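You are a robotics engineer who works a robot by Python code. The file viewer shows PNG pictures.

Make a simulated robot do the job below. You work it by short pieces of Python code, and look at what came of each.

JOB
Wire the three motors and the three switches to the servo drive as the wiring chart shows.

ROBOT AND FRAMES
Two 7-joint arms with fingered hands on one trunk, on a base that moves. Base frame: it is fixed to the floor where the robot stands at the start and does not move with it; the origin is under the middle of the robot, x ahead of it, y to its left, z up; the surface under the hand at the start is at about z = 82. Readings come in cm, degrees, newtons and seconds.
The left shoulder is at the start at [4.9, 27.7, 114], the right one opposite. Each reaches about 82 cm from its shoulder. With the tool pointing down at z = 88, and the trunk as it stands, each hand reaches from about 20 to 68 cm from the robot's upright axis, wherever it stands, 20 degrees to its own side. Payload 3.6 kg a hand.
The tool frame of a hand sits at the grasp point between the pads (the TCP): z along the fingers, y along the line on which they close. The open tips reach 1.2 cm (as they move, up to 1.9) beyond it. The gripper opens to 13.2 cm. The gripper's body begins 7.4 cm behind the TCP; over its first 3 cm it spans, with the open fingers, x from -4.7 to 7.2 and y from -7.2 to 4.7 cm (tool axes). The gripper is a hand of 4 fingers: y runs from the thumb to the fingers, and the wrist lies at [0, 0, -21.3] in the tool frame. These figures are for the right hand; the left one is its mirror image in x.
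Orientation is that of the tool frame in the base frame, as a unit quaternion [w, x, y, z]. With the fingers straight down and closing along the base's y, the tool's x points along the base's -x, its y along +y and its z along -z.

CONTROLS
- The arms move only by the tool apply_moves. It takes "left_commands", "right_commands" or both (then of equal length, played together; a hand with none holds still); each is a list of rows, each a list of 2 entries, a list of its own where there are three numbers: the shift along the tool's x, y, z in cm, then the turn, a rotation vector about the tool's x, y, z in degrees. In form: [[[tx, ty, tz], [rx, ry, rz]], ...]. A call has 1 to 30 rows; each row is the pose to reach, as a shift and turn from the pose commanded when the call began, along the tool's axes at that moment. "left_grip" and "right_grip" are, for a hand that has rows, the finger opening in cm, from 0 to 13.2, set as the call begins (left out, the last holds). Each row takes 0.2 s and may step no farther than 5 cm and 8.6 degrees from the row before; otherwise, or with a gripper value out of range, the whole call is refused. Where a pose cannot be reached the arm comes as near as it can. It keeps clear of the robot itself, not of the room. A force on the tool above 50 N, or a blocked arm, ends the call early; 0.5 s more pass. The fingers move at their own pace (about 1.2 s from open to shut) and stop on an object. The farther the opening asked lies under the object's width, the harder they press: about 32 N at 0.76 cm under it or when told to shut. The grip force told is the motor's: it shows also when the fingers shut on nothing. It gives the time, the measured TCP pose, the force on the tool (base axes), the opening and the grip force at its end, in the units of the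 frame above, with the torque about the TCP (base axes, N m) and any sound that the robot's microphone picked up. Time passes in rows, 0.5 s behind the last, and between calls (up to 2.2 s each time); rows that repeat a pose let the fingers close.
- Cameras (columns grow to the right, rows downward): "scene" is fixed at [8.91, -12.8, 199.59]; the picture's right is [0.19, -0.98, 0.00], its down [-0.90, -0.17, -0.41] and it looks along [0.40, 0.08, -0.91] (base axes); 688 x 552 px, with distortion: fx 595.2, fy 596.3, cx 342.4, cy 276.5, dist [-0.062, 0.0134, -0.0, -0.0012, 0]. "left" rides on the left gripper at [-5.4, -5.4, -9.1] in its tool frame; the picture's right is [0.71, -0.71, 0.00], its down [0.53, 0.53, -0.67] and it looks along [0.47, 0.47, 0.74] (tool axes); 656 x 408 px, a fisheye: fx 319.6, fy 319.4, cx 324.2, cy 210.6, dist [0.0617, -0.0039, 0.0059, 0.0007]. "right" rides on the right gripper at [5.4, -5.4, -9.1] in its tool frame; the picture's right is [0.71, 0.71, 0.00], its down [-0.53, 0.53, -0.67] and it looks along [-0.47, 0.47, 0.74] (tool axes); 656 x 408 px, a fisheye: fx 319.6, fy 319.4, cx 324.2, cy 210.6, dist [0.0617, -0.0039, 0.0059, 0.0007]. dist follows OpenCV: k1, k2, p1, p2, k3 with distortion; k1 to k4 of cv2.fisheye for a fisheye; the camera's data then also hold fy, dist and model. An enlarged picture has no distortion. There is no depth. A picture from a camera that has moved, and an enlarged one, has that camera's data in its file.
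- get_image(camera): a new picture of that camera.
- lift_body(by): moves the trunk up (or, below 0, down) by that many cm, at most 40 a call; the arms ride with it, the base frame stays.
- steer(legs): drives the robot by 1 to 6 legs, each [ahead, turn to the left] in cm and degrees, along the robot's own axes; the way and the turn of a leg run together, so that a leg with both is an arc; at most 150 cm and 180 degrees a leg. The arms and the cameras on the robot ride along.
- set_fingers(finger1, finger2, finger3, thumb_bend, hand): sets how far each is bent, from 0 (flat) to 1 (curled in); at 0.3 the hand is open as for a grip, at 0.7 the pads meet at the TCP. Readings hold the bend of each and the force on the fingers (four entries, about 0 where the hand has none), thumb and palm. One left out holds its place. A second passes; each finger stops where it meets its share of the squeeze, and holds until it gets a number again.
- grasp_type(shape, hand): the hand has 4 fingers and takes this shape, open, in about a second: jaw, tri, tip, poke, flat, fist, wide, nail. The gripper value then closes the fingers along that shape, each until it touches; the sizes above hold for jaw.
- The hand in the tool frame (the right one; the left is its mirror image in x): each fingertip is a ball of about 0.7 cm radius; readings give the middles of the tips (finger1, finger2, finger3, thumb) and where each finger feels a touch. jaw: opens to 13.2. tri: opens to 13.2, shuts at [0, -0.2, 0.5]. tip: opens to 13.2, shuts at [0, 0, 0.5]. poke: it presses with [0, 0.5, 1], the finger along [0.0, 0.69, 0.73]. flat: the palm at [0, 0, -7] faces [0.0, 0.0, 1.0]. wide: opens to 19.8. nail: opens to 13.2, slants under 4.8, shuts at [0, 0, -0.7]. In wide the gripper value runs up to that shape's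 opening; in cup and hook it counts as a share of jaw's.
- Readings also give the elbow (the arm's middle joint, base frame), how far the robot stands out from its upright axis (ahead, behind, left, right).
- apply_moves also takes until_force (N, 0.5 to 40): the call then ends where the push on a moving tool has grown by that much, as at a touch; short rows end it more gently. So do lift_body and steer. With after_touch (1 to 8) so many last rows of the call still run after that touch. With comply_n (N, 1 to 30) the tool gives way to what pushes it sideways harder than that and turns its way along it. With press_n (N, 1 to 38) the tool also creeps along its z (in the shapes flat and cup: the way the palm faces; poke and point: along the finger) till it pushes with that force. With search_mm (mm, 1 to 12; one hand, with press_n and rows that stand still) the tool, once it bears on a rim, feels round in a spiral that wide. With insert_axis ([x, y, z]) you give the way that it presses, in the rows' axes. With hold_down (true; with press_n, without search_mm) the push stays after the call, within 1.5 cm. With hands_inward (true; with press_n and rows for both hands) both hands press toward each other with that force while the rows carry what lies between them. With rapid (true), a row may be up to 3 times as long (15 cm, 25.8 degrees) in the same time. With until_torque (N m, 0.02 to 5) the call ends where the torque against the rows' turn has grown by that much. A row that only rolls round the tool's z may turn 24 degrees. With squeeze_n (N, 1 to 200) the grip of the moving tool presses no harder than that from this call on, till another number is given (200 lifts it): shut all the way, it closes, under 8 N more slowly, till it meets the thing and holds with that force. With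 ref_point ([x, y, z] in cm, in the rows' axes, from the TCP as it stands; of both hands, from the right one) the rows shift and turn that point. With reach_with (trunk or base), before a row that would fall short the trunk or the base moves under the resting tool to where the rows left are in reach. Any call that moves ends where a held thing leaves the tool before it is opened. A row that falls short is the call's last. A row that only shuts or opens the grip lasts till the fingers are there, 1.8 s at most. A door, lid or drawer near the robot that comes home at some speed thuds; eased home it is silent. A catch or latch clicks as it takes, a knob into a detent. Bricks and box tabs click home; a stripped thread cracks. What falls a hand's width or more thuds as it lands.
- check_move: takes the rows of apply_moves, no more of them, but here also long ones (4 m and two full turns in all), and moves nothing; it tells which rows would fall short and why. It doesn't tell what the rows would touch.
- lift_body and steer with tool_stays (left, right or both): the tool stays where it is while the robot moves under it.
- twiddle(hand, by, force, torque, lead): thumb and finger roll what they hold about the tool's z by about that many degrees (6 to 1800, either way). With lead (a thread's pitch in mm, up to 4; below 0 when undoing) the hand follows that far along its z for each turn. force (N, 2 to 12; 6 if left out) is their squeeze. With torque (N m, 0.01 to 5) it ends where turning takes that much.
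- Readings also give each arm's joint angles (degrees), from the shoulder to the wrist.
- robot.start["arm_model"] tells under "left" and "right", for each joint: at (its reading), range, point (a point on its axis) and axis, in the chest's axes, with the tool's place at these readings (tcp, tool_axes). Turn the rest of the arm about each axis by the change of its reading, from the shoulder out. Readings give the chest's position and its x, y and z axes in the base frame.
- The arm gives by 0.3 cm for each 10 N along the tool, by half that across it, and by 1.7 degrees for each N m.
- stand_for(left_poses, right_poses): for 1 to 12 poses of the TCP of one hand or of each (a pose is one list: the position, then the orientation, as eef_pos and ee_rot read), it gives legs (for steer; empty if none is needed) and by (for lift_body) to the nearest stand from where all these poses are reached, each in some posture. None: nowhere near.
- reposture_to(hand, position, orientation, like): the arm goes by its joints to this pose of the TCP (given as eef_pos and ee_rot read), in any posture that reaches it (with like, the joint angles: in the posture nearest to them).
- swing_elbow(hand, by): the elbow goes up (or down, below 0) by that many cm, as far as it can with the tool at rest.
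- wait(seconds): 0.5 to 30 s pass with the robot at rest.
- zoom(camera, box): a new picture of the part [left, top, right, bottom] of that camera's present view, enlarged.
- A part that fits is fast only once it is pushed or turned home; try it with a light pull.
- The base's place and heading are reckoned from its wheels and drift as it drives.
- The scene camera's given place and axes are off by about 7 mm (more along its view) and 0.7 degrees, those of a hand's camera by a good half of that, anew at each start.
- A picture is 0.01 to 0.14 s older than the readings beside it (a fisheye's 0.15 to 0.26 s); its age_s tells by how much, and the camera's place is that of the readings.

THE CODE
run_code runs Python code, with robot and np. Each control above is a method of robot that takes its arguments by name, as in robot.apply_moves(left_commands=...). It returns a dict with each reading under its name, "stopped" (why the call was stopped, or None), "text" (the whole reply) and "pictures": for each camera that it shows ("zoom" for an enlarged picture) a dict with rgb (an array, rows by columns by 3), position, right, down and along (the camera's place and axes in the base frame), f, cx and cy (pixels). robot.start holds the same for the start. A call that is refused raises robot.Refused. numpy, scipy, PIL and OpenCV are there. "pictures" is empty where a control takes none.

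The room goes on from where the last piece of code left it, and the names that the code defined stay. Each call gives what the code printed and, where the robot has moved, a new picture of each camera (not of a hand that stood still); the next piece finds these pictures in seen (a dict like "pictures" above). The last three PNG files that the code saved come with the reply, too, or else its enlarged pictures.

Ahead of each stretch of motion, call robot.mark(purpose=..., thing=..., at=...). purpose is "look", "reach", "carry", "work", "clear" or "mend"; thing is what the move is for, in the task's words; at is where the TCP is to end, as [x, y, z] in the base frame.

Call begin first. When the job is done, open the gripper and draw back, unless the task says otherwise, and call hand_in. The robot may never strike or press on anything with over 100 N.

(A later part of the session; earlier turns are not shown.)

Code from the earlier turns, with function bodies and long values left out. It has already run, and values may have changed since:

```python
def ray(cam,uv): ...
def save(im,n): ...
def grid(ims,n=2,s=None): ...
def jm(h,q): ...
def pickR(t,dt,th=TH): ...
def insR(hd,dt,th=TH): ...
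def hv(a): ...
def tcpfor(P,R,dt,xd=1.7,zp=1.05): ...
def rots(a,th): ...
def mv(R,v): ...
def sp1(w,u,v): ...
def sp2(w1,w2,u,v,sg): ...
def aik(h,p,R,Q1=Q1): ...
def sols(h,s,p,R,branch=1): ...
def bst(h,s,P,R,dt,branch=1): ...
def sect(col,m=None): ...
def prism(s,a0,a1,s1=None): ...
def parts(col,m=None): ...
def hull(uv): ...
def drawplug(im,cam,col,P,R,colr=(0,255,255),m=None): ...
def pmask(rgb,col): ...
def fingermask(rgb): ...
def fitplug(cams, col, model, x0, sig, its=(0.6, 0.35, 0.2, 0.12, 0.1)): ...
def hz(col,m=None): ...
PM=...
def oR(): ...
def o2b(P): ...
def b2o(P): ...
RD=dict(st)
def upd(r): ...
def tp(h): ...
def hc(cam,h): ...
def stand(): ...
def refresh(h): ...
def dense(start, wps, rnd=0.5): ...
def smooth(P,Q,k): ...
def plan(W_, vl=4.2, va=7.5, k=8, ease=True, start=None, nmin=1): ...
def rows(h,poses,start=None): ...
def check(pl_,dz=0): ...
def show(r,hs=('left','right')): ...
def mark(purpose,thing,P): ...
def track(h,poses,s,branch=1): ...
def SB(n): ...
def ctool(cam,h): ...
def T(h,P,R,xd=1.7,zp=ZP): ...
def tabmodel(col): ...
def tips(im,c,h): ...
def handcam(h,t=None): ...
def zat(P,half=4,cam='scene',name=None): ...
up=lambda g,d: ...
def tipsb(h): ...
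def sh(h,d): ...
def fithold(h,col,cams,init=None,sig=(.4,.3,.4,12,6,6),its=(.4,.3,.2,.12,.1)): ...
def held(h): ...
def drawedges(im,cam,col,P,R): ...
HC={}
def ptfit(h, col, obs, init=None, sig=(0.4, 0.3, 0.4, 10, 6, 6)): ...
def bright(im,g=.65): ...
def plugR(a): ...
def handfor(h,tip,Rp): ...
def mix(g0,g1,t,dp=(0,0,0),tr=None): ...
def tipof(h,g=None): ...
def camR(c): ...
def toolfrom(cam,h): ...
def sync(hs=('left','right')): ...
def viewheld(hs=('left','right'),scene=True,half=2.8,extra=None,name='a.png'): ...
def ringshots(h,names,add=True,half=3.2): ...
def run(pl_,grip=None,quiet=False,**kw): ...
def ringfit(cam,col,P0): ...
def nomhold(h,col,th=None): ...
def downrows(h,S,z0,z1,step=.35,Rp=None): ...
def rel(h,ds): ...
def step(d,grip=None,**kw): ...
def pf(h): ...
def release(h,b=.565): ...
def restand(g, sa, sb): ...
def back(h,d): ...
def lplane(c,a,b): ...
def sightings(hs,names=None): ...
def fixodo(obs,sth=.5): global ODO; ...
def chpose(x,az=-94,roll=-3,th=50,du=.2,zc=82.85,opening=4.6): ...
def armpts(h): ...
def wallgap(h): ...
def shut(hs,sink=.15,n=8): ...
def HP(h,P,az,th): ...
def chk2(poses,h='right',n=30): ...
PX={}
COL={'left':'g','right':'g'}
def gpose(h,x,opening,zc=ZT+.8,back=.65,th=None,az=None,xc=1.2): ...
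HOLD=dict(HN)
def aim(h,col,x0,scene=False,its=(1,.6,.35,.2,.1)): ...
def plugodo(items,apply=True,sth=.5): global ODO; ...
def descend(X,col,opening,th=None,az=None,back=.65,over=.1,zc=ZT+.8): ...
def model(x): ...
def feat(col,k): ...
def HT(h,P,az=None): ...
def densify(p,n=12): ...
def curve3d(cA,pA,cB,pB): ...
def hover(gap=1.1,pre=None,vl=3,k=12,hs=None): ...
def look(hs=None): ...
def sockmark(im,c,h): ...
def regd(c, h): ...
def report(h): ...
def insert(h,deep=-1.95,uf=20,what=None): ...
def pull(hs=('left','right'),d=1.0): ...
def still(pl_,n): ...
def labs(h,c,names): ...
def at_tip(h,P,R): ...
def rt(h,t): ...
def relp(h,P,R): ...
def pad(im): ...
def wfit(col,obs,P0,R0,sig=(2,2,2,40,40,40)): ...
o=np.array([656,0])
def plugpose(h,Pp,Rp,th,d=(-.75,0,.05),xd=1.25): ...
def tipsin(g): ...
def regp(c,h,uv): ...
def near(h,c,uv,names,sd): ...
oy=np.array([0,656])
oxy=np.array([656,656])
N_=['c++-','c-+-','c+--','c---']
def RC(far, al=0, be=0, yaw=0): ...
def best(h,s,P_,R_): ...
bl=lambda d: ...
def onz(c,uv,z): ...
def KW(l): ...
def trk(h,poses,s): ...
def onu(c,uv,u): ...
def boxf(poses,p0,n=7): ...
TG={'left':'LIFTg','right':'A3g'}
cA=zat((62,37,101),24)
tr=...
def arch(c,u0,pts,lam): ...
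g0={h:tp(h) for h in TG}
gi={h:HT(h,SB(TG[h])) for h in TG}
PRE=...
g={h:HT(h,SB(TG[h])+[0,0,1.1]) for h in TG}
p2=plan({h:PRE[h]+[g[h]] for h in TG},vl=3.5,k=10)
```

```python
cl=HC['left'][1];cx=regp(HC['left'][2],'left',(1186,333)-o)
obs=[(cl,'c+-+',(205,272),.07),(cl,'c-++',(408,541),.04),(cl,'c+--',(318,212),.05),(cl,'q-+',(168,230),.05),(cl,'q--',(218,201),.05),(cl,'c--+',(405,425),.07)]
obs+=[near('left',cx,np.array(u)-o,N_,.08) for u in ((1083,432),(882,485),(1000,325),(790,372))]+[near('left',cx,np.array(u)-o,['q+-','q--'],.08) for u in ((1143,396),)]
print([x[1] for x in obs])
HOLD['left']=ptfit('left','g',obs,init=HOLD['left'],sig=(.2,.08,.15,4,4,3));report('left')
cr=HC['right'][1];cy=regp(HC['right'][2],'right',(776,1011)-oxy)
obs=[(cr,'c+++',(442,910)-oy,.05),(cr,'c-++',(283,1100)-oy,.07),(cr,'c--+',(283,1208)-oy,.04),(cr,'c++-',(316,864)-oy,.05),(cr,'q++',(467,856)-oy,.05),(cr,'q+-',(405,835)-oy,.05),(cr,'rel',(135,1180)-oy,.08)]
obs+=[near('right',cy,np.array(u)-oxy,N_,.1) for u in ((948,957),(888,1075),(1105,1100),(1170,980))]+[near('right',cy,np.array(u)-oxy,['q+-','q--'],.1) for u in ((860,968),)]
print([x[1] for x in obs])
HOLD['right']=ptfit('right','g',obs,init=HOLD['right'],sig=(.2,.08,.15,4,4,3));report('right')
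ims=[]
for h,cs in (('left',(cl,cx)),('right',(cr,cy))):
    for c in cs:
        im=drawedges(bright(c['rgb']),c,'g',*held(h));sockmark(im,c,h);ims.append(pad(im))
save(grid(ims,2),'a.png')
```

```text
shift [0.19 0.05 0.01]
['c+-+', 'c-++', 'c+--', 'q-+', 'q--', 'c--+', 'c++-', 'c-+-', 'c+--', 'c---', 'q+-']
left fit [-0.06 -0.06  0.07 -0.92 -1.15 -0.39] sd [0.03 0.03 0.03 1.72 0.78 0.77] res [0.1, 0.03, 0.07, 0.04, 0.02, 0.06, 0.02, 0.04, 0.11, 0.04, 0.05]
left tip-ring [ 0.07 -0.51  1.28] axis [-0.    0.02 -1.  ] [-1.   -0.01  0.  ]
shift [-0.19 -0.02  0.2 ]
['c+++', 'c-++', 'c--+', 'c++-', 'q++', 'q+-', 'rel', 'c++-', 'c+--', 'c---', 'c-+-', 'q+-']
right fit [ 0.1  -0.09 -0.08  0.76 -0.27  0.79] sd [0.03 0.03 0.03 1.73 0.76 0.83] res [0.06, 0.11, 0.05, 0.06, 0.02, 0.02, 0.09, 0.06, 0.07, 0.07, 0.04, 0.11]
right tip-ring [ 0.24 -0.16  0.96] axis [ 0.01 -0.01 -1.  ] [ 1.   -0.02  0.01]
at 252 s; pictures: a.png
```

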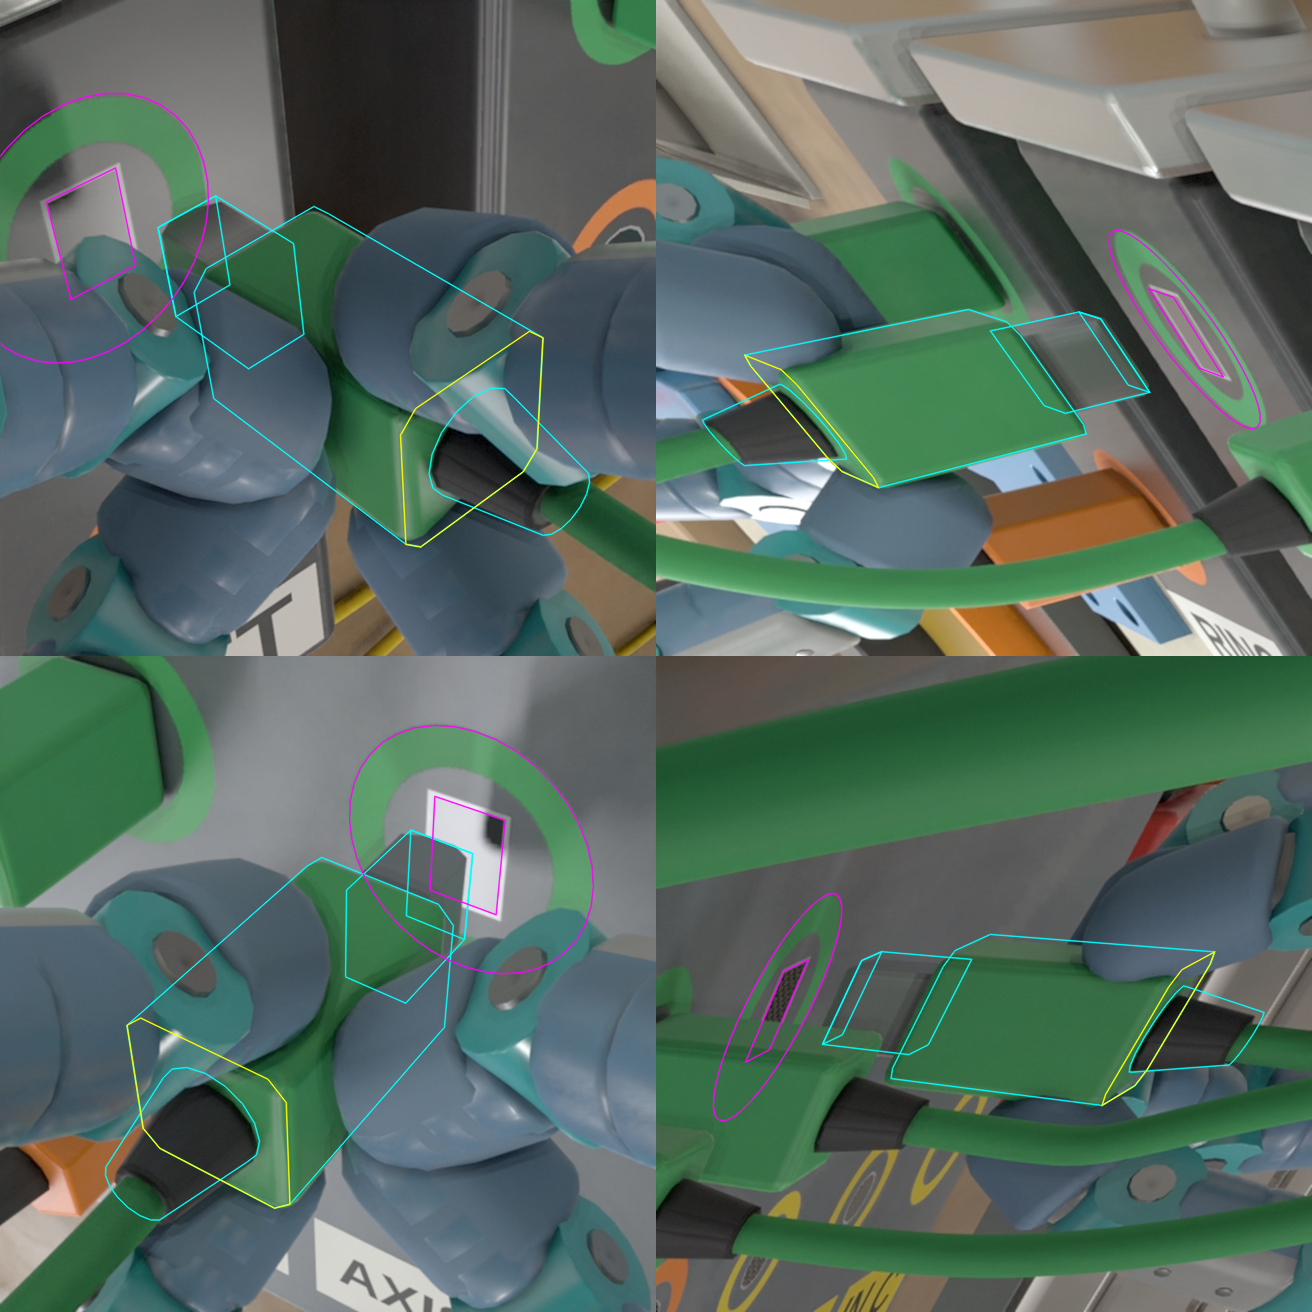

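```python
h1=insert('left',what='green plug into LIFT motor')
h2=insert('right',what='green plug into AXIS 3') if h1 else None
if h1 and h2: pull()
```

```text
left_touch [None, None, [1.69, -0.24, 0.6], [0.28, -1.38, 0.49]]
right_touch [None, None, [-1.61, -0.26, 0.61], [-0.23, -1.44, 0.48]]
heard snap
left t 254.4 tcp [63.86 46.9  90.79] F [-0.42  0.52 15.1 ] w 2.46 ff [0.1, 0.1, 42.0, 0.0, 40.9, 0.1] q [69, 48, -91, 42, -33, 73, -64] err [ 0.05 -0.01  0.64] [-0.45 -0.21  0.43]
left depth [ 0.07 -0.04 -1.3 ] HEARD snap
left_touch [None, None, [1.73, -0.24, 0.48], [0.31, -1.42, 0.54]]
right_touch [None, None, [-1.49, -0.28, 0.63], [-0.18, -1.56, 0.41]]
heard snap
right t 256.6 tcp [63.72 12.6  90.89] F [ 0.69 -0.36 12.  ] w 2.6 ff [0.0, 0.0, 37.6, 0.0, 37.7, 0.0] q [77, 24, -87, 52, -57, 56, -21] err [0.12 0.08 0.68] [ 0.62 -0.42  0.03]
right depth [ 0.14  0.12 -1.26] HEARD snap
left t 257.7 tcp [63.77 46.95 90.79] F [-0.2  -0.04 -4.9 ] w 2.46 ff [0.1, 0.0, 42.5, 0.0, 42.3, 0.1]
right t 257.7 tcp [63.68 12.52 91.07] F [-1.86  1.54 -4.5 ] w 2.58 ff [0.0, 0.0, 38.5, 0.0, 37.2, 0.0]
depths [np.float64(-1.3), np.float64(-1.11)]
at 258 s; pictures: scene, right, left
```

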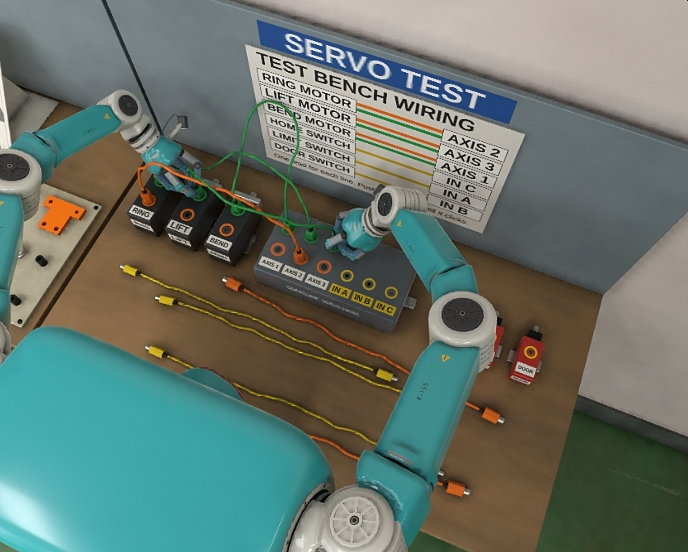

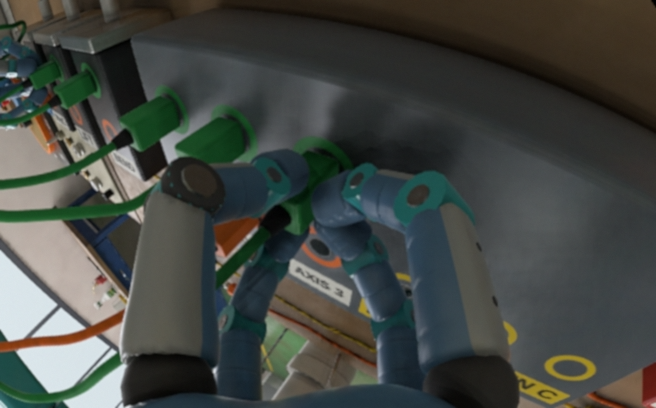

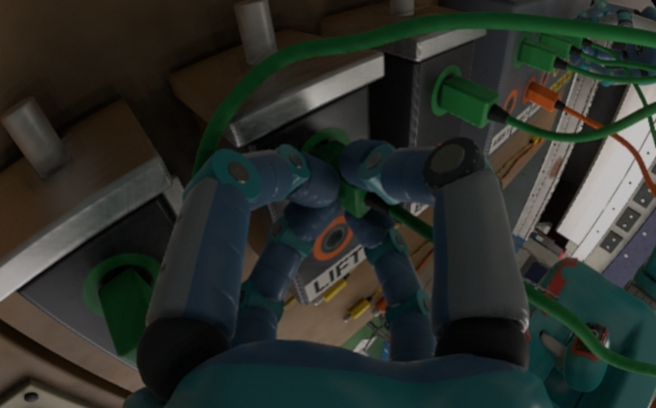

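```python
print(PX.keys());print({k:np.round(v,2).tolist() for k,v in PX.items()},PM)
c=zat((47,31,83),9);x,k,e,sd=fitplug([c],'o',tabmodel('o'),np.array([49.48,30.96,85]),np.array([.6,.6,3]),its=(.8,.5,.3,.15,.1));print(x,k,e,sd);XL=x
c2=zat((44,-27,83),9);x,k,e,sd=fitplug([c2],'o',tabmodel('o'),np.array([44.09,-27.74,-95]),np.array([.6,.6,3]),its=(.8,.5,.3,.15,.1));print(x,k,e,sd);XR=x
save(grid([pad(drawplug(bright(c_['rgb']),c_,'o',*tabmodel('o')(x)[:2])) for c_,x in ((c,XL),(c2,XR))],2),'a.png')
s=stand()
RV=RC('thumb',3,0,XL[2]-90)
for P_ in ((44,31,100),(49.4,30.4,83.3),(36.5,30,83.3)): print(best('left',s,P_,RV))
g_=gpose('right',XR,4.6);print(best('right',s,*g_),best('right',s,*up(g_,5)))
g_=gpose('left',np.array([36.5,30.5,90]),4.6);print(best('left',s,*g_),best('left',s,*up(g_,5)))
cA=zat((58,32,101),24);save(bright(cA['rgb']),'b.png')
```

```text
dict_keys([('O1', 0), ('O1', 1), ('Y1', 0), ('Y1', 1), ('Y2', 0), ('Y2', 1), ('G1', 0), ('G1', 1), ('G2', 0), ('G2', 1), ('Y3', 0), ('Y3', 1)])
{('O1', 0): [49.48, 30.96, 85.08], ('O1', 1): [44.09, -27.74, -95.32], ('Y1', 0): [43.75, 53.13, 91.02], ('Y1', 1): [43.67, -5.74, -90.56], ('Y2', 0): [40.79, 42.4, 91.65], ('Y2', 1): [41.93, -16.51, -88.95], ('G1', 0): [38.09, 50.37, 87.78], ('G1', 1): [37.28, -8.49, -90.18], ('G2', 0): [32.69, 50.52, 88.82], ('G2', 1): [32.84, -8.36, -89.34], ('Y3', 0): [30.09, 38.99, 90.42], ('Y3', 1): [30.19, -19.92, -89.86]} {'o': {'L': 3.0, 'Rc': 1.1, 'pl': 1.2, 'pr': 0.5, 'rl': 1.0}, 'y': {'L': 3.0, 'Rc': 0.89, 'pl': 1.2, 'pr': 0.36, 'rl': 1.0}, 'g': {'L': 2.85, 'w': 0.86, 't': 0.86, 'pl': 1.27, 'pw': 0.58, 'pt': 0.38, 'rl': 1.05}}
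[49.47 30.97 84.99] 38 0.01091011586475938 [0.01 0.02 0.5 ]
[ 44.08 -27.73 -95.24] 40 0.009307084760280766 [0.01 0.01 0.47]
(17, [126, 41, -130, 127, -80, 37, 86])
(41, [80, 39, -104, 102, -108, 57, 81])
(18, [94, 28, -127, 125, -127, 46, 125])
(22, [78, 46, -124, 102, -113, 92, 44]) (20, [86, 50, -125, 109, -109, 94, 45])
(19, [88, -3, -122, 87, -80, 96, 62]) (21, [99, -2, -121, 95, -73, 93, 62])
at 258 s; pictures: a.png, b.png
```

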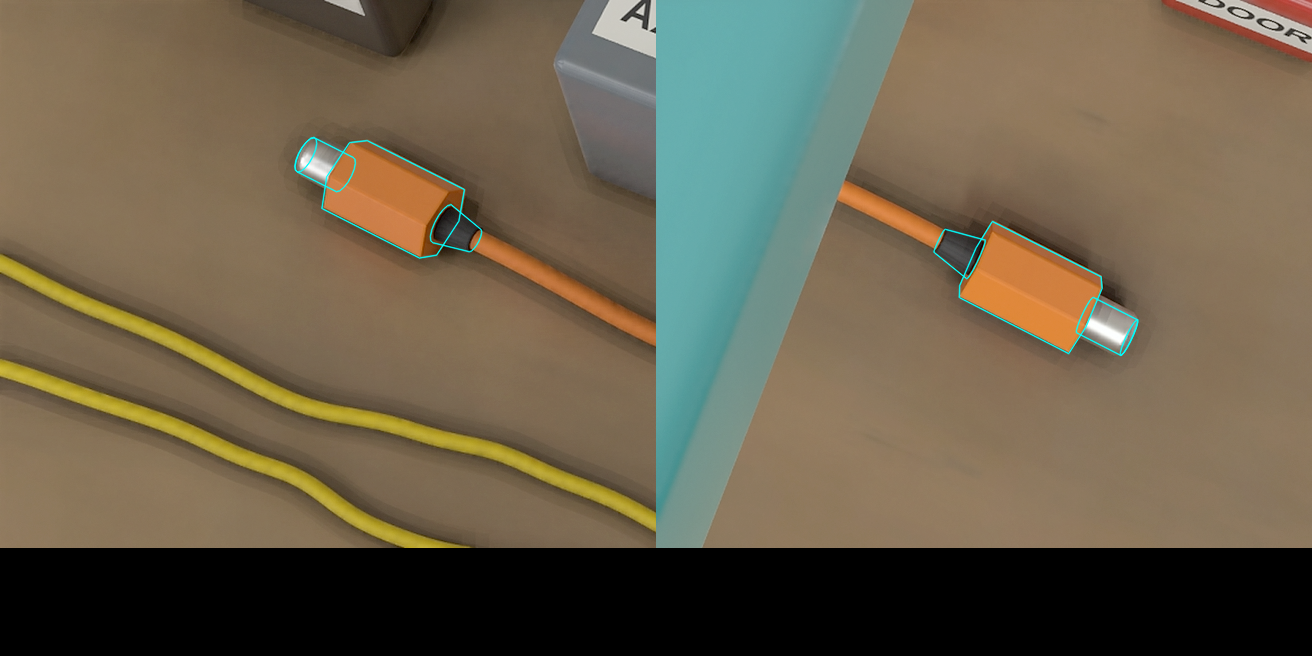

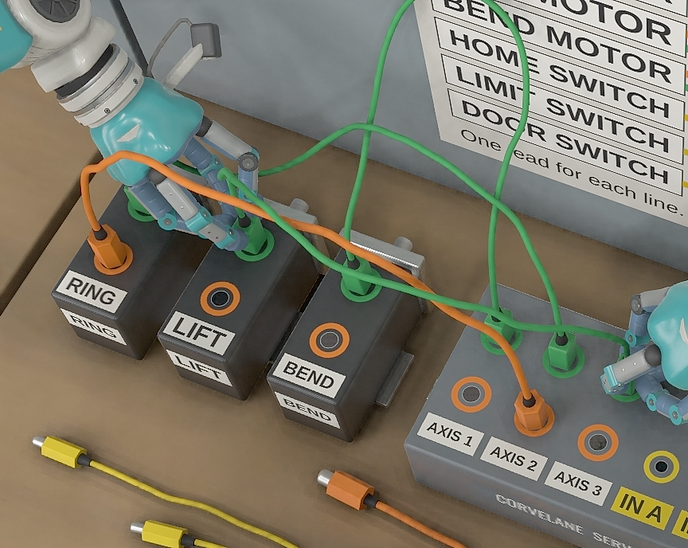

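```python
pl,Rl=tp('left');pr,Rr=tp('right')
bl=lambda d:(pl-Rl[:,2]*d,Rl);br=lambda d:(pr-Rr[:,2]*d,Rr)
gL=(np.array([44.5,31,93.]),RV);gR=up(gpose('right',XR,4.6),5.5)
Wl=[bl(3.5),(bl(10)[0]+[0,0,2.5],Rl),(np.array([61,59,109.]),Rl),(np.array([52,57,110.]),mix((pl,Rl),gL,.3)[1]),(np.array([45,44,101.]),mix((pl,Rl),gL,.75)[1]),gL]
Wr=[br(3.5),br(8),mix(br(9),gR,.12,dp=(0,0,2),tr=.1),mix(br(9),gR,.42,dp=(0,0,3),tr=.42),mix(br(9),gR,.75,dp=(0,0,2.5),tr=.78),gR]
p2=still(plan({'left':Wl,'right':Wr},vl=4,k=9),2);c=check(p2);print(c,len(p2['left']))
print(np.array([p for p,R in p2['left']]).round(1).tolist());print(np.array([p for p,R in p2['right']]).round(1).tolist())
if c.startswith('every'):
    mark('reach','rear orange lead',gR[0])
    r=run(p2,grip={'left':4.0,'right':4.6})
    r=upd(robot.grasp_type(shape='tip',hand='left'));sync(['left'])
    X={'left':XL.copy(),'right':XR.copy()};ims=[]
    for h in X:
        X[h],im=aim(h,'o',X[h]);ims+=im
    save(grid(ims),'a.png')
```

```text
every row is in reach 22
[[63.8, 46.9, 90.8], [63.8, 46.9, 90.8], [63.9, 48.0, 92.1], [64.2, 49.8, 94.8], [64.4, 51.6, 98.1], [64.2, 53.5, 101.3], [63.2, 55.5, 104.2], [61.8, 57.6, 107.0], [60.1, 58.6, 108.8], [57.8, 58.3, 109.4], [55.5, 57.8, 109.6], [53.2, 57.1, 109.7], [51.2, 55.4, 108.8], [49.6, 52.6, 106.9], [48.1, 49.7, 105.0], [46.5, 46.8, 103.0], [45.3, 43.9, 101.0], [44.9, 40.7, 99.0], [44.7, 37.5, 97.0], [44.6, 34.2, 95.0], [44.5, 32.0, 93.6], [44.5, 31.0, 93.0]]
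[[63.7, 12.5, 91.1], [63.7, 12.5, 91.1], [63.8, 11.6, 92.5], [64.0, 10.4, 94.5], [64.2, 9.3, 96.4], [64.1, 8.1, 97.8], [63.4, 6.5, 98.6], [62.6, 4.8, 99.3], [61.4, 2.6, 99.5], [59.9, -0.1, 99.2], [58.3, -2.8, 98.8], [56.7, -5.6, 98.4], [55.1, -8.3, 97.8], [53.6, -10.9, 97.1], [52.2, -13.4, 96.4], [50.7, -16.0, 95.6], [49.2, -18.5, 94.8], [47.9, -20.8, 93.7], [46.7, -23.0, 92.6], [45.4, -25.2, 91.5], [44.5, -26.7, 90.6], [44.1, -27.4, 90.3]]
left t 264.2 tcp [44.47 30.98 93.23] F [ 0.13 -0.59  1.1 ] w 3.97 ff [0.1, 0.0, 0.0, 0.0, 0.0, 0.1] q [92, 47, -104, 121, -101, 60, 89] err [-0.03 -0.02  0.23] [-0.46  0.01  0.15]
right t 264.2 tcp [ 44.05 -27.3   90.34] F [-0.17 -0.14  0.2 ] w 4.61 ff [0.0, 0.0, 0.1, 0.0, 0.0, 0.0] q [87, 48, -128, 109, -108, 92, 44] err [-0.06  0.06  0.04] [ 0.24 -0.15 -0.03]
left aim [49.47 30.97 84.73] d [-0.   -0.01 -0.26] 40 0.022 [0.01 0.01 0.55]
right aim [ 43.8  -28.06 -95.5 ] d [-0.28 -0.33 -0.25] 17 0.005 [0.01 0.03 0.55]
at 265 s; pictures: scene, right, left, a.png
```

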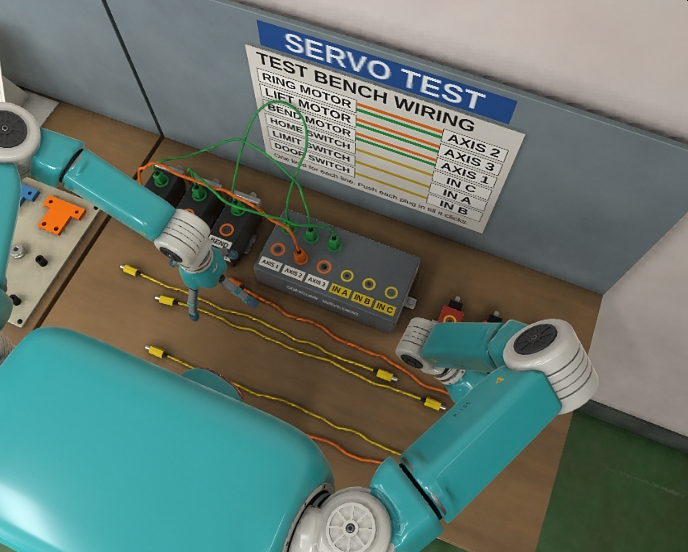

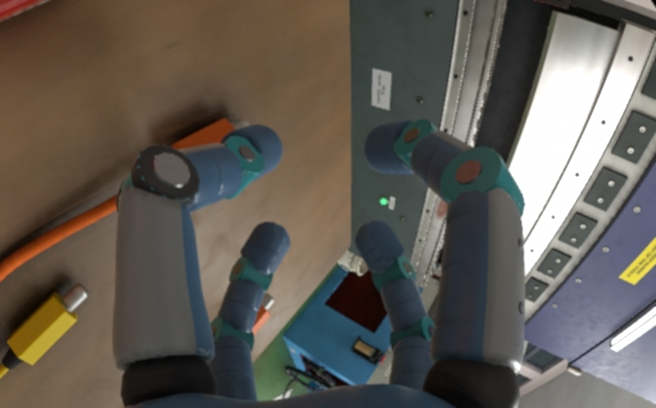

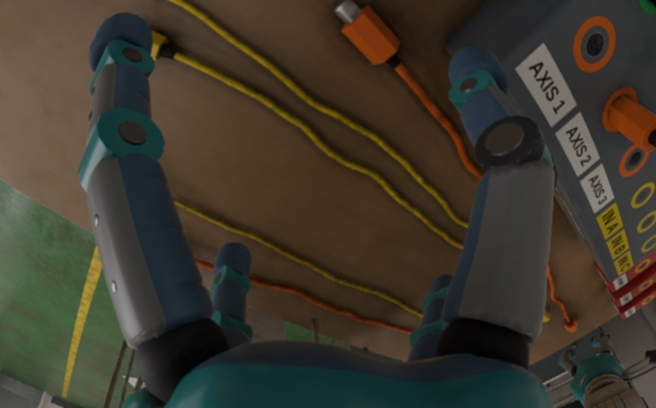

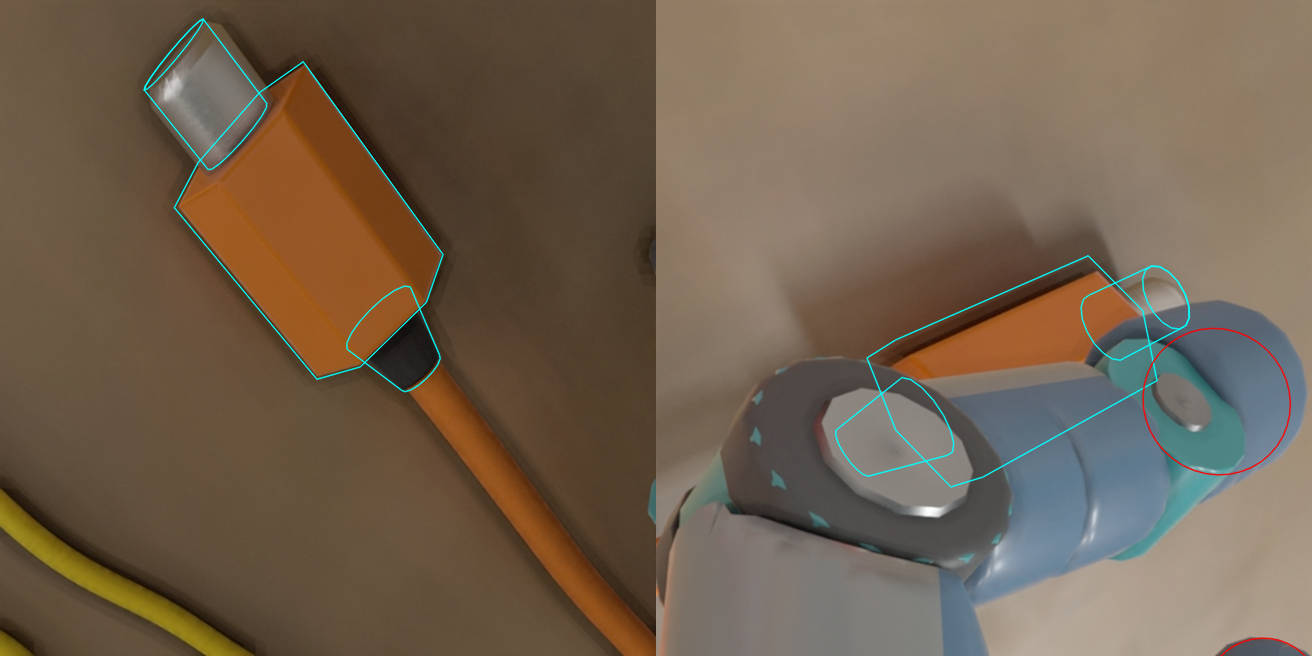

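```python
t=hv(X['left'][2]);RV=RC('thumb',1.5,0,X['left'][2]-90)
gL=(np.r_[X['left'][:2],83.15]-t*.3,RV);gR=gpose('right',X['right'],4.6)
p2=plan({'left':[(np.array([47.5,30.8,92.6]),RV),up(gL,6),up(gL,1.8)],'right':[up(gR,4.6),up(gR,3.2),up(gR,1.6)]},vl=1.3,k=6)
c=check(p2);print(c,len(p2['left']))
if c.startswith('every'):
    mark('reach','rear orange lead',gL[0]);r=run(p2,grip={'left':3.8})
    p3={'left':[up(gL,z) for z in (1.3,.8,.35,0)],'right':[up(gR,z) for z in (1.1,.6,.2,-.05)]}
    r=run(p3,until_force=5);ims=[]
    for h in X:
        X[h],im=aim(h,'o',X[h],its=(.5,.3,.15,.1));ims+=im;print(h,tipsb(h))
    save(grid(ims),'a.png')
```

```text
every row is in reach 11
left t 267.8 tcp [49.42 30.79 84.96] F [ 0.51  0.01 -0.2 ] w 3.76 ff [0.0, 0.1, 0.0, 0.0, 0.1, 0.0] q [84, 39, -108, 102, -100, 54, 78] err [-0.02  0.13  0.01] [ 0.16 -0.08 -0.17]
right t 267.8 tcp [ 43.9  -27.68  86.27] F [ 0.1   0.02 -0.9 ] w 4.61 ff [0.0, 0.1, 0.0, 0.0, 0.1, 0.1] q [82, 46, -128, 104, -109, 90, 44] err [ 0.07  0.01 -0.13] [0.19 0.34 0.25]
left t 269.1 tcp [49.4  30.71 83.  ] F [ 1.03 -0.5   1.  ] w 3.75 ff [0.1, 0.0, 0.1, 0.1, 0.1, 0.0] q [82, 38, -108, 100, -102, 54, 78] err [-0.04  0.05 -0.15] [ 0.17 -0.07  0.24]
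right t 269.1 tcp [ 43.72 -27.77  84.96] F [ 0.49  0.1  -0.4 ] w 4.61 ff [0.0, 0.0, 0.0, 0.0, 0.0, 0.1] q [80, 44, -128, 102, -110, 89, 45] err [-0.11 -0.08  0.21] [-0.07 -0.32 -0.22]
left aim [49.64 31.04 84.17] d [ 0.17  0.08 -0.56] 35 0.038 [0.01 0.02 0.7 ]
left [[50.19 40.2  83.82]
 [46.95 30.89 82.42]
 [48.59 21.54 83.57]
 [51.96 30.52 82.47]]
right aim [ 43.79 -27.66 -95.26] d [-0.01  0.4   0.24] 19 0.005 [0.02 0.02 0.78]
right [[ 45.64 -29.63  86.36]
 [ 41.61 -29.13  86.35]
 [ 41.75 -26.75  82.91]
 [ 45.85 -27.17  82.95]]
at 269 s; pictures: scene, right, left, a.png
```

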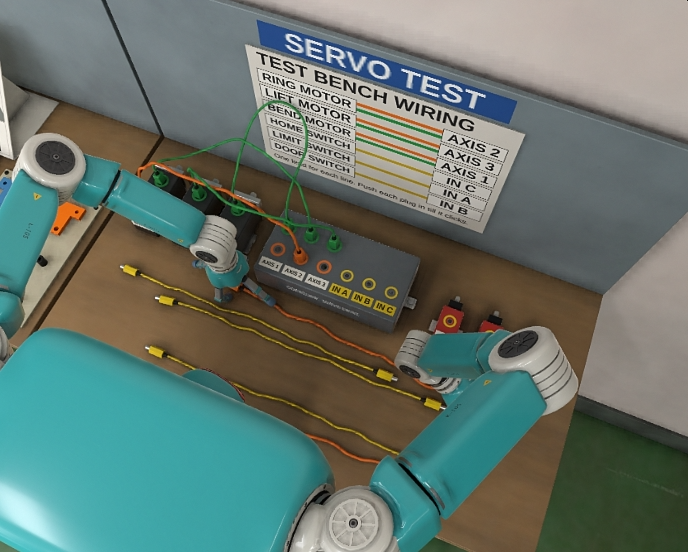

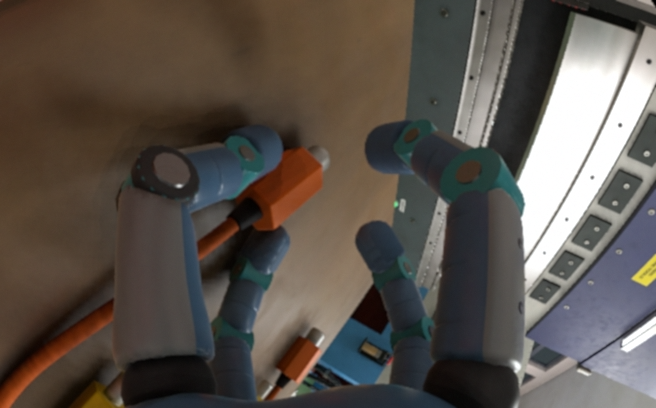

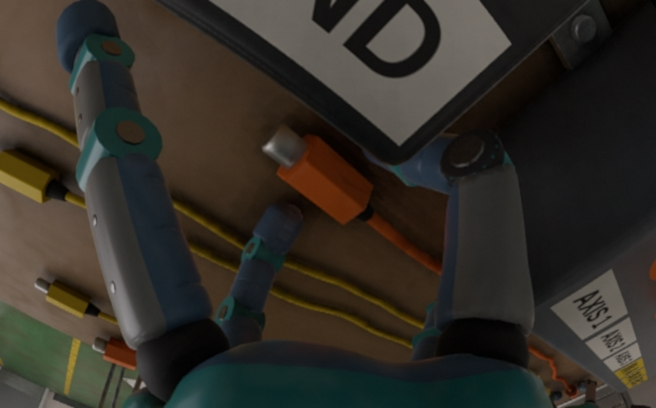

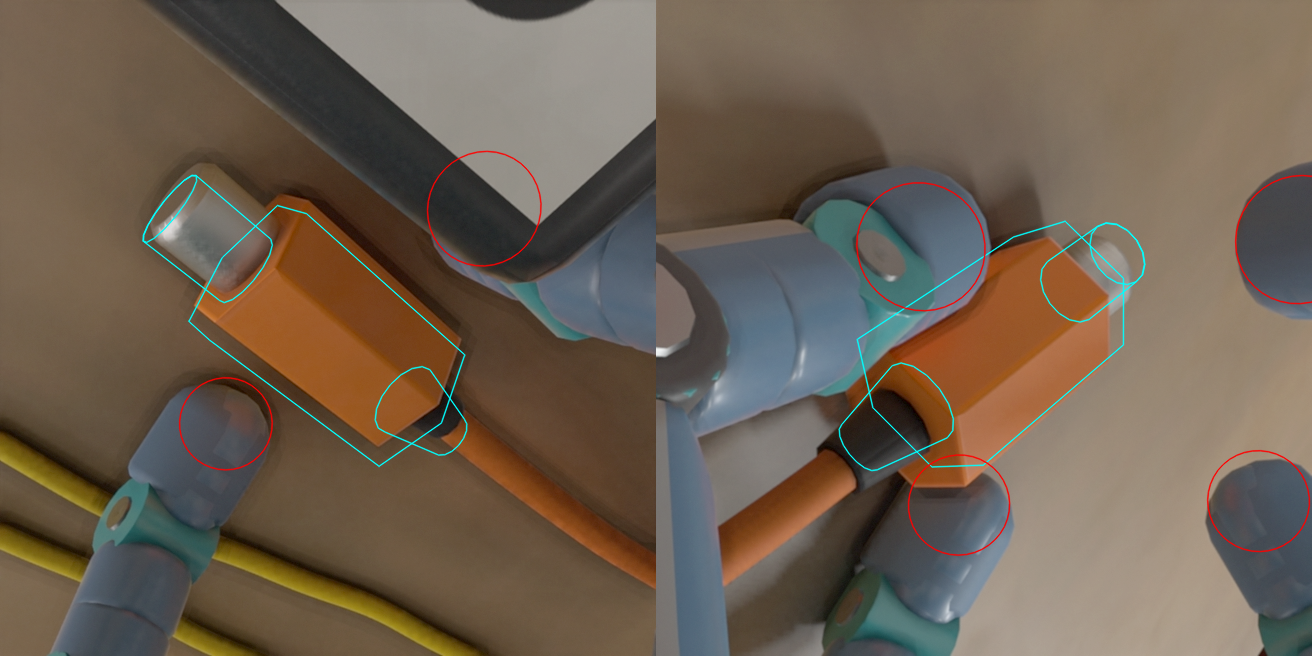

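```python
r=step({'left':[[.1,0,.12]]*8,'right':[[.05,.3,-.12],[.05,.35,-.2],[.05,.35,-.3]]+[[.05,.35,-.38]]*5},grip={'left':1.0,'right':1.0})
for k in range(2):
    if all(sorted(RD[h+'_finger forces'])[-2]>12 for h in X): break
    r=upd(robot.wait(seconds=.6));sync(list(X));print('waited',[RD[h+'_finger forces'] for h in X])
for h in X: print(h,RD[h+'_fingertips'],RD.get(h+'_touch'));COL[h]='o'
if all(sorted(RD[h+'_finger forces'])[-2]>12 for h in X):
    mark('carry','rear orange lead',(36.5,30.5,83.2))
    r=step({'left':[[-.1,0,.8],[-.6,0,2.2],[-1.5,-.1,4]],'right':[[0,0.1,.8],[-.3,.2,2.2],[-.8,.3,4]]})
HOLD['right']=nomhold('right','o');HOLD['left']=(np.array([-.3,0,.3]),np.c_[[-1.,0,0],[0,1,0],[0,0,-1]])
viewheld(scene=False)
```

```text
STOPPED stopped in row 7 (left hand): the held thing left the tool; the commanded pose is now the measured one
left_mean force [-0.13, -0.13, -0.1]
right_mean force [-0.38, 0.92, 4.63]
left t 271.0 tcp [49.45 30.79 83.16] F [ 0.11  0.43 -0.4 ] w 0.94 ff [0.1, 0.2, 0.0, 0.1, 0.1, 0.0]
right t 271.0 tcp [ 43.73 -27.35  84.69] F [ 0.85 -0.64  1.9 ] w 1.78 ff [0.1, 0.0, 34.1, 0.0, 40.8, 0.0]
waited [[0.1, 0.1, 0.0, 0.0, 0.1, 0.0], [0.0, 0.1, 34.2, 0.0, 40.8, 0.0]]
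waited [[0.1, 0.1, 0.0, 0.1, 0.1, 0.0], [0.0, 0.0, 34.2, 0.0, 40.7, 0.0]]
left [[-9.59, -0.02, -1.04], [0.02, 1.23, 0.62], [9.21, -0.01, -0.6], [-0.01, -1.18, 0.51]] [None, None, [1.66, -0.25, 0.52], [0.23, -1.4, 0.48]]
right [[0.59, 0.01, -0.04], [0.06, 0.33, -0.13], [-2.18, 0.05, 0.56], [0.0, -1.22, 0.42]] [None, None, [-2.03, -0.13, 0.61], [-0.29, -1.18, 0.8]]
at 272 s; pictures: scene, right, left, a.png
```

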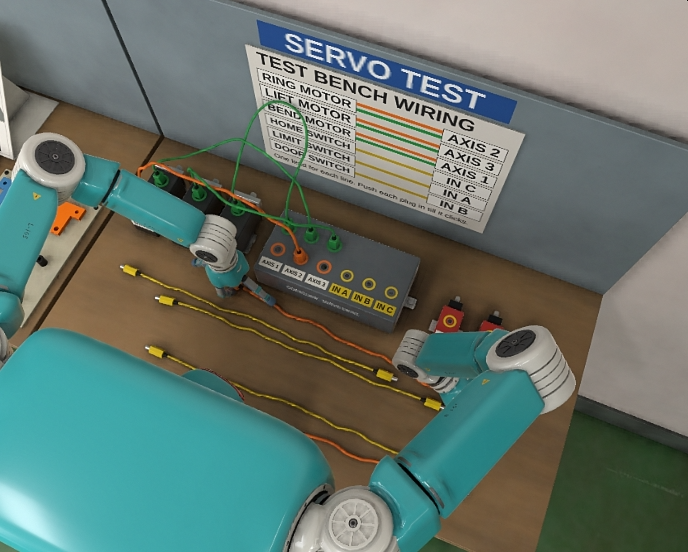

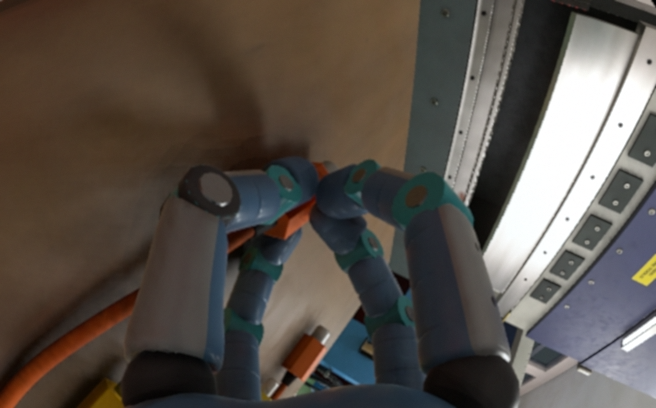

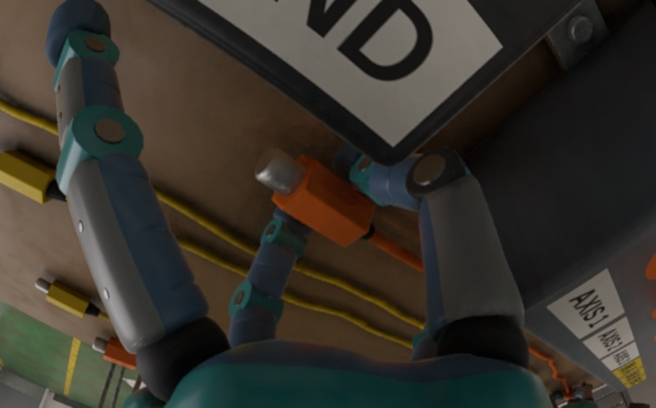

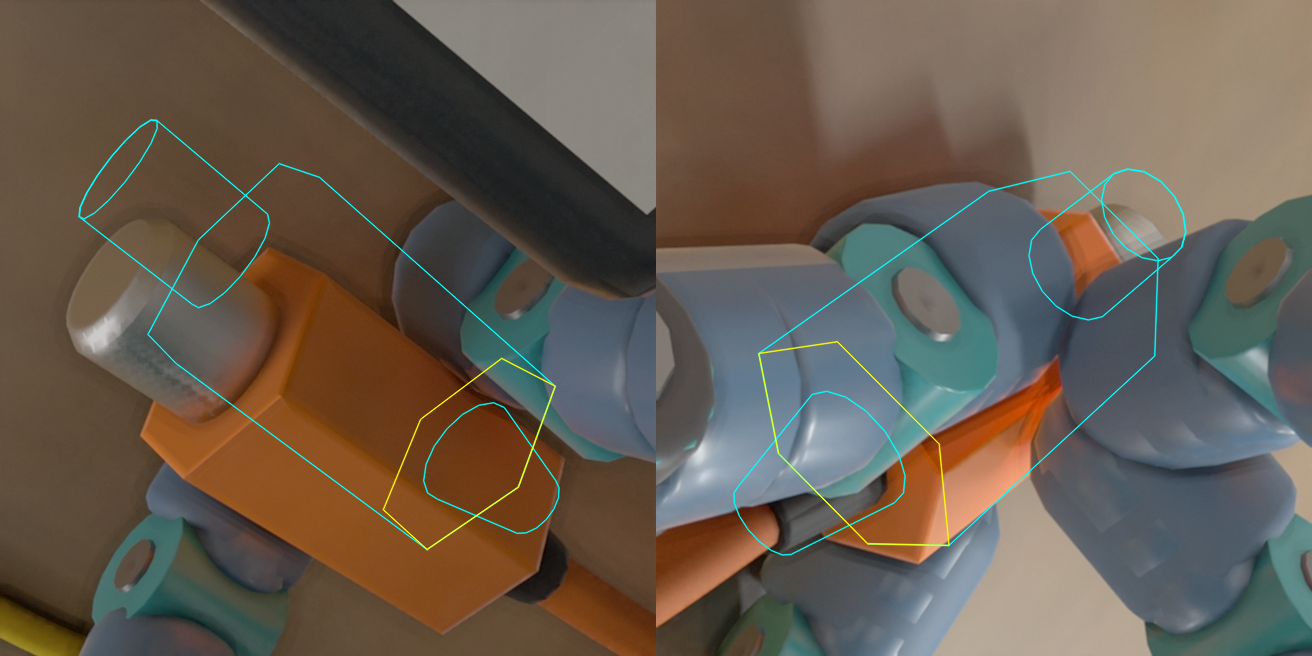

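```python
mark('mend','left plug of the rear orange lead',tp('left')[0])
r=step({'left':[[0,0,.15],[0,0,.3]]+[[0,0,.4]]*2},grip={'left':3.4})
r=upd(robot.wait(seconds=.5));sync(['left','right'])
X['left'],im=aim('left','o',X['left'],its=(1,.6,.35,.2,.1));save(im[0],'a.png');print(tipsb('left'),RD['right_finger forces'],RD['right_fingertips'])
```

```text
left t 273.3 tcp [49.39 30.79 83.68] F [-0.65 -1.26 -0.1 ] w 3.43 ff [0.0, 0.0, 0.0, 0.1, 0.0, 0.0]
left aim [49.57 31.14 84.17] d [-0.08  0.1   0.01] 38 0.01 [0.01 0.02 0.48]
[[50.21 40.36 84.73]
 [47.17 30.98 83.12]
 [48.61 21.63 84.26]
 [51.78 30.55 83.26]] [0.0, 0.0, 34.1, 0.0, 40.8, 0.0] [[0.59, 0.01, -0.04], [0.06, 0.33, -0.13], [-2.18, 0.05, 0.56], [0.0, -1.22, 0.42]]
at 274 s; pictures: scene, left, a.png
```

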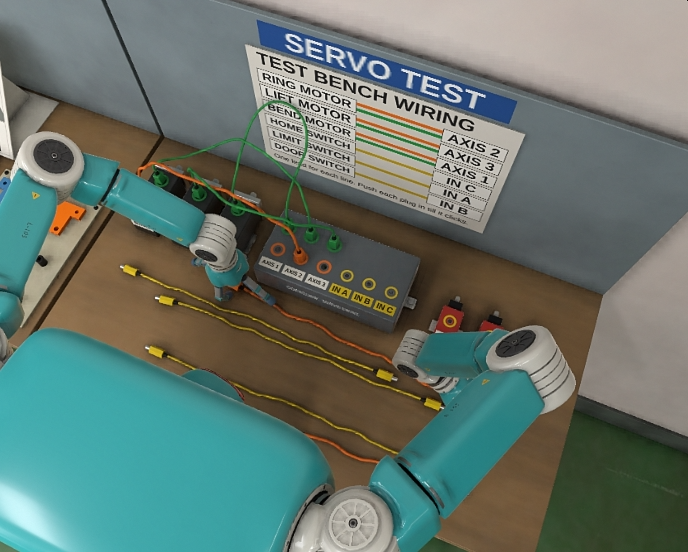

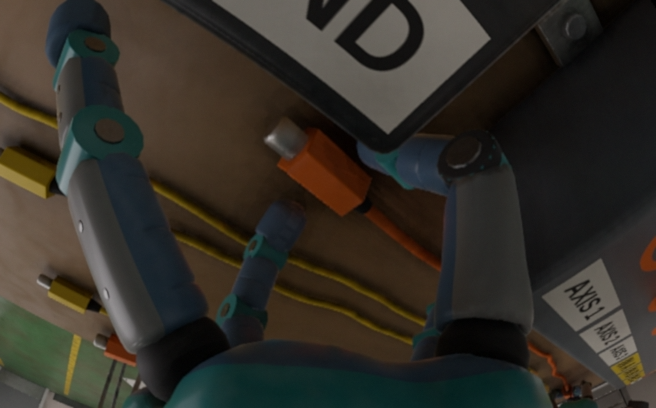

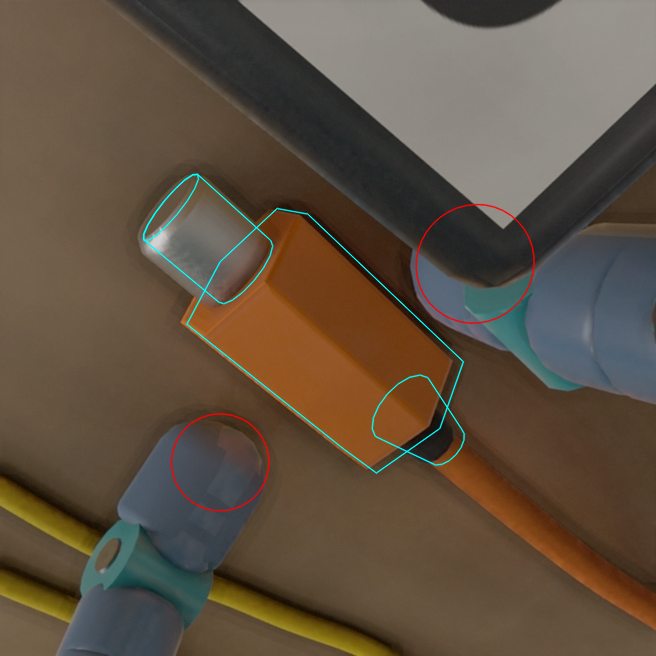

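```python
r=step({'left':[[.08,.15,-.25]]+[[.1,.2,-.36]]*7},grip={'left':0},squeeze_n=7)
for k in range(3):
    if sorted(RD['left_finger forces'])[-2]>3.5: break
    r=upd(robot.wait(seconds=.6));sync(['left']);print('waited',RD['left_finger forces'],RD['left_width'])
print(RD['left_fingertips'],RD.get('left_touch'),tipsb('left'))
viewheld(scene=False)
```

```text
left_mean force [0.1, 0.31, 0.2]
right_mean force [-0.12, 0.06, 3.14]
left t 275.9 tcp [49.44 31.13 83.29] F [0.32 0.89 0.2 ] w 1.95 ff [0.0, 5.4, 0.1, 0.0, 5.6, 0.0]
[[-7.89, 0.01, 0.19], [0.03, 1.41, 0.41], [8.26, -0.02, 0.05], [-0.06, -1.65, 0.44]] [None, [0.0, 0.89, 0.29], None, [-0.02, -1.19, 0.63]] [[50.12 38.99 83.12]
 [48.05 31.22 82.84]
 [48.75 22.9  83.21]
 [51.1  31.05 82.89]]
at 276 s; pictures: scene, left, a.png
```

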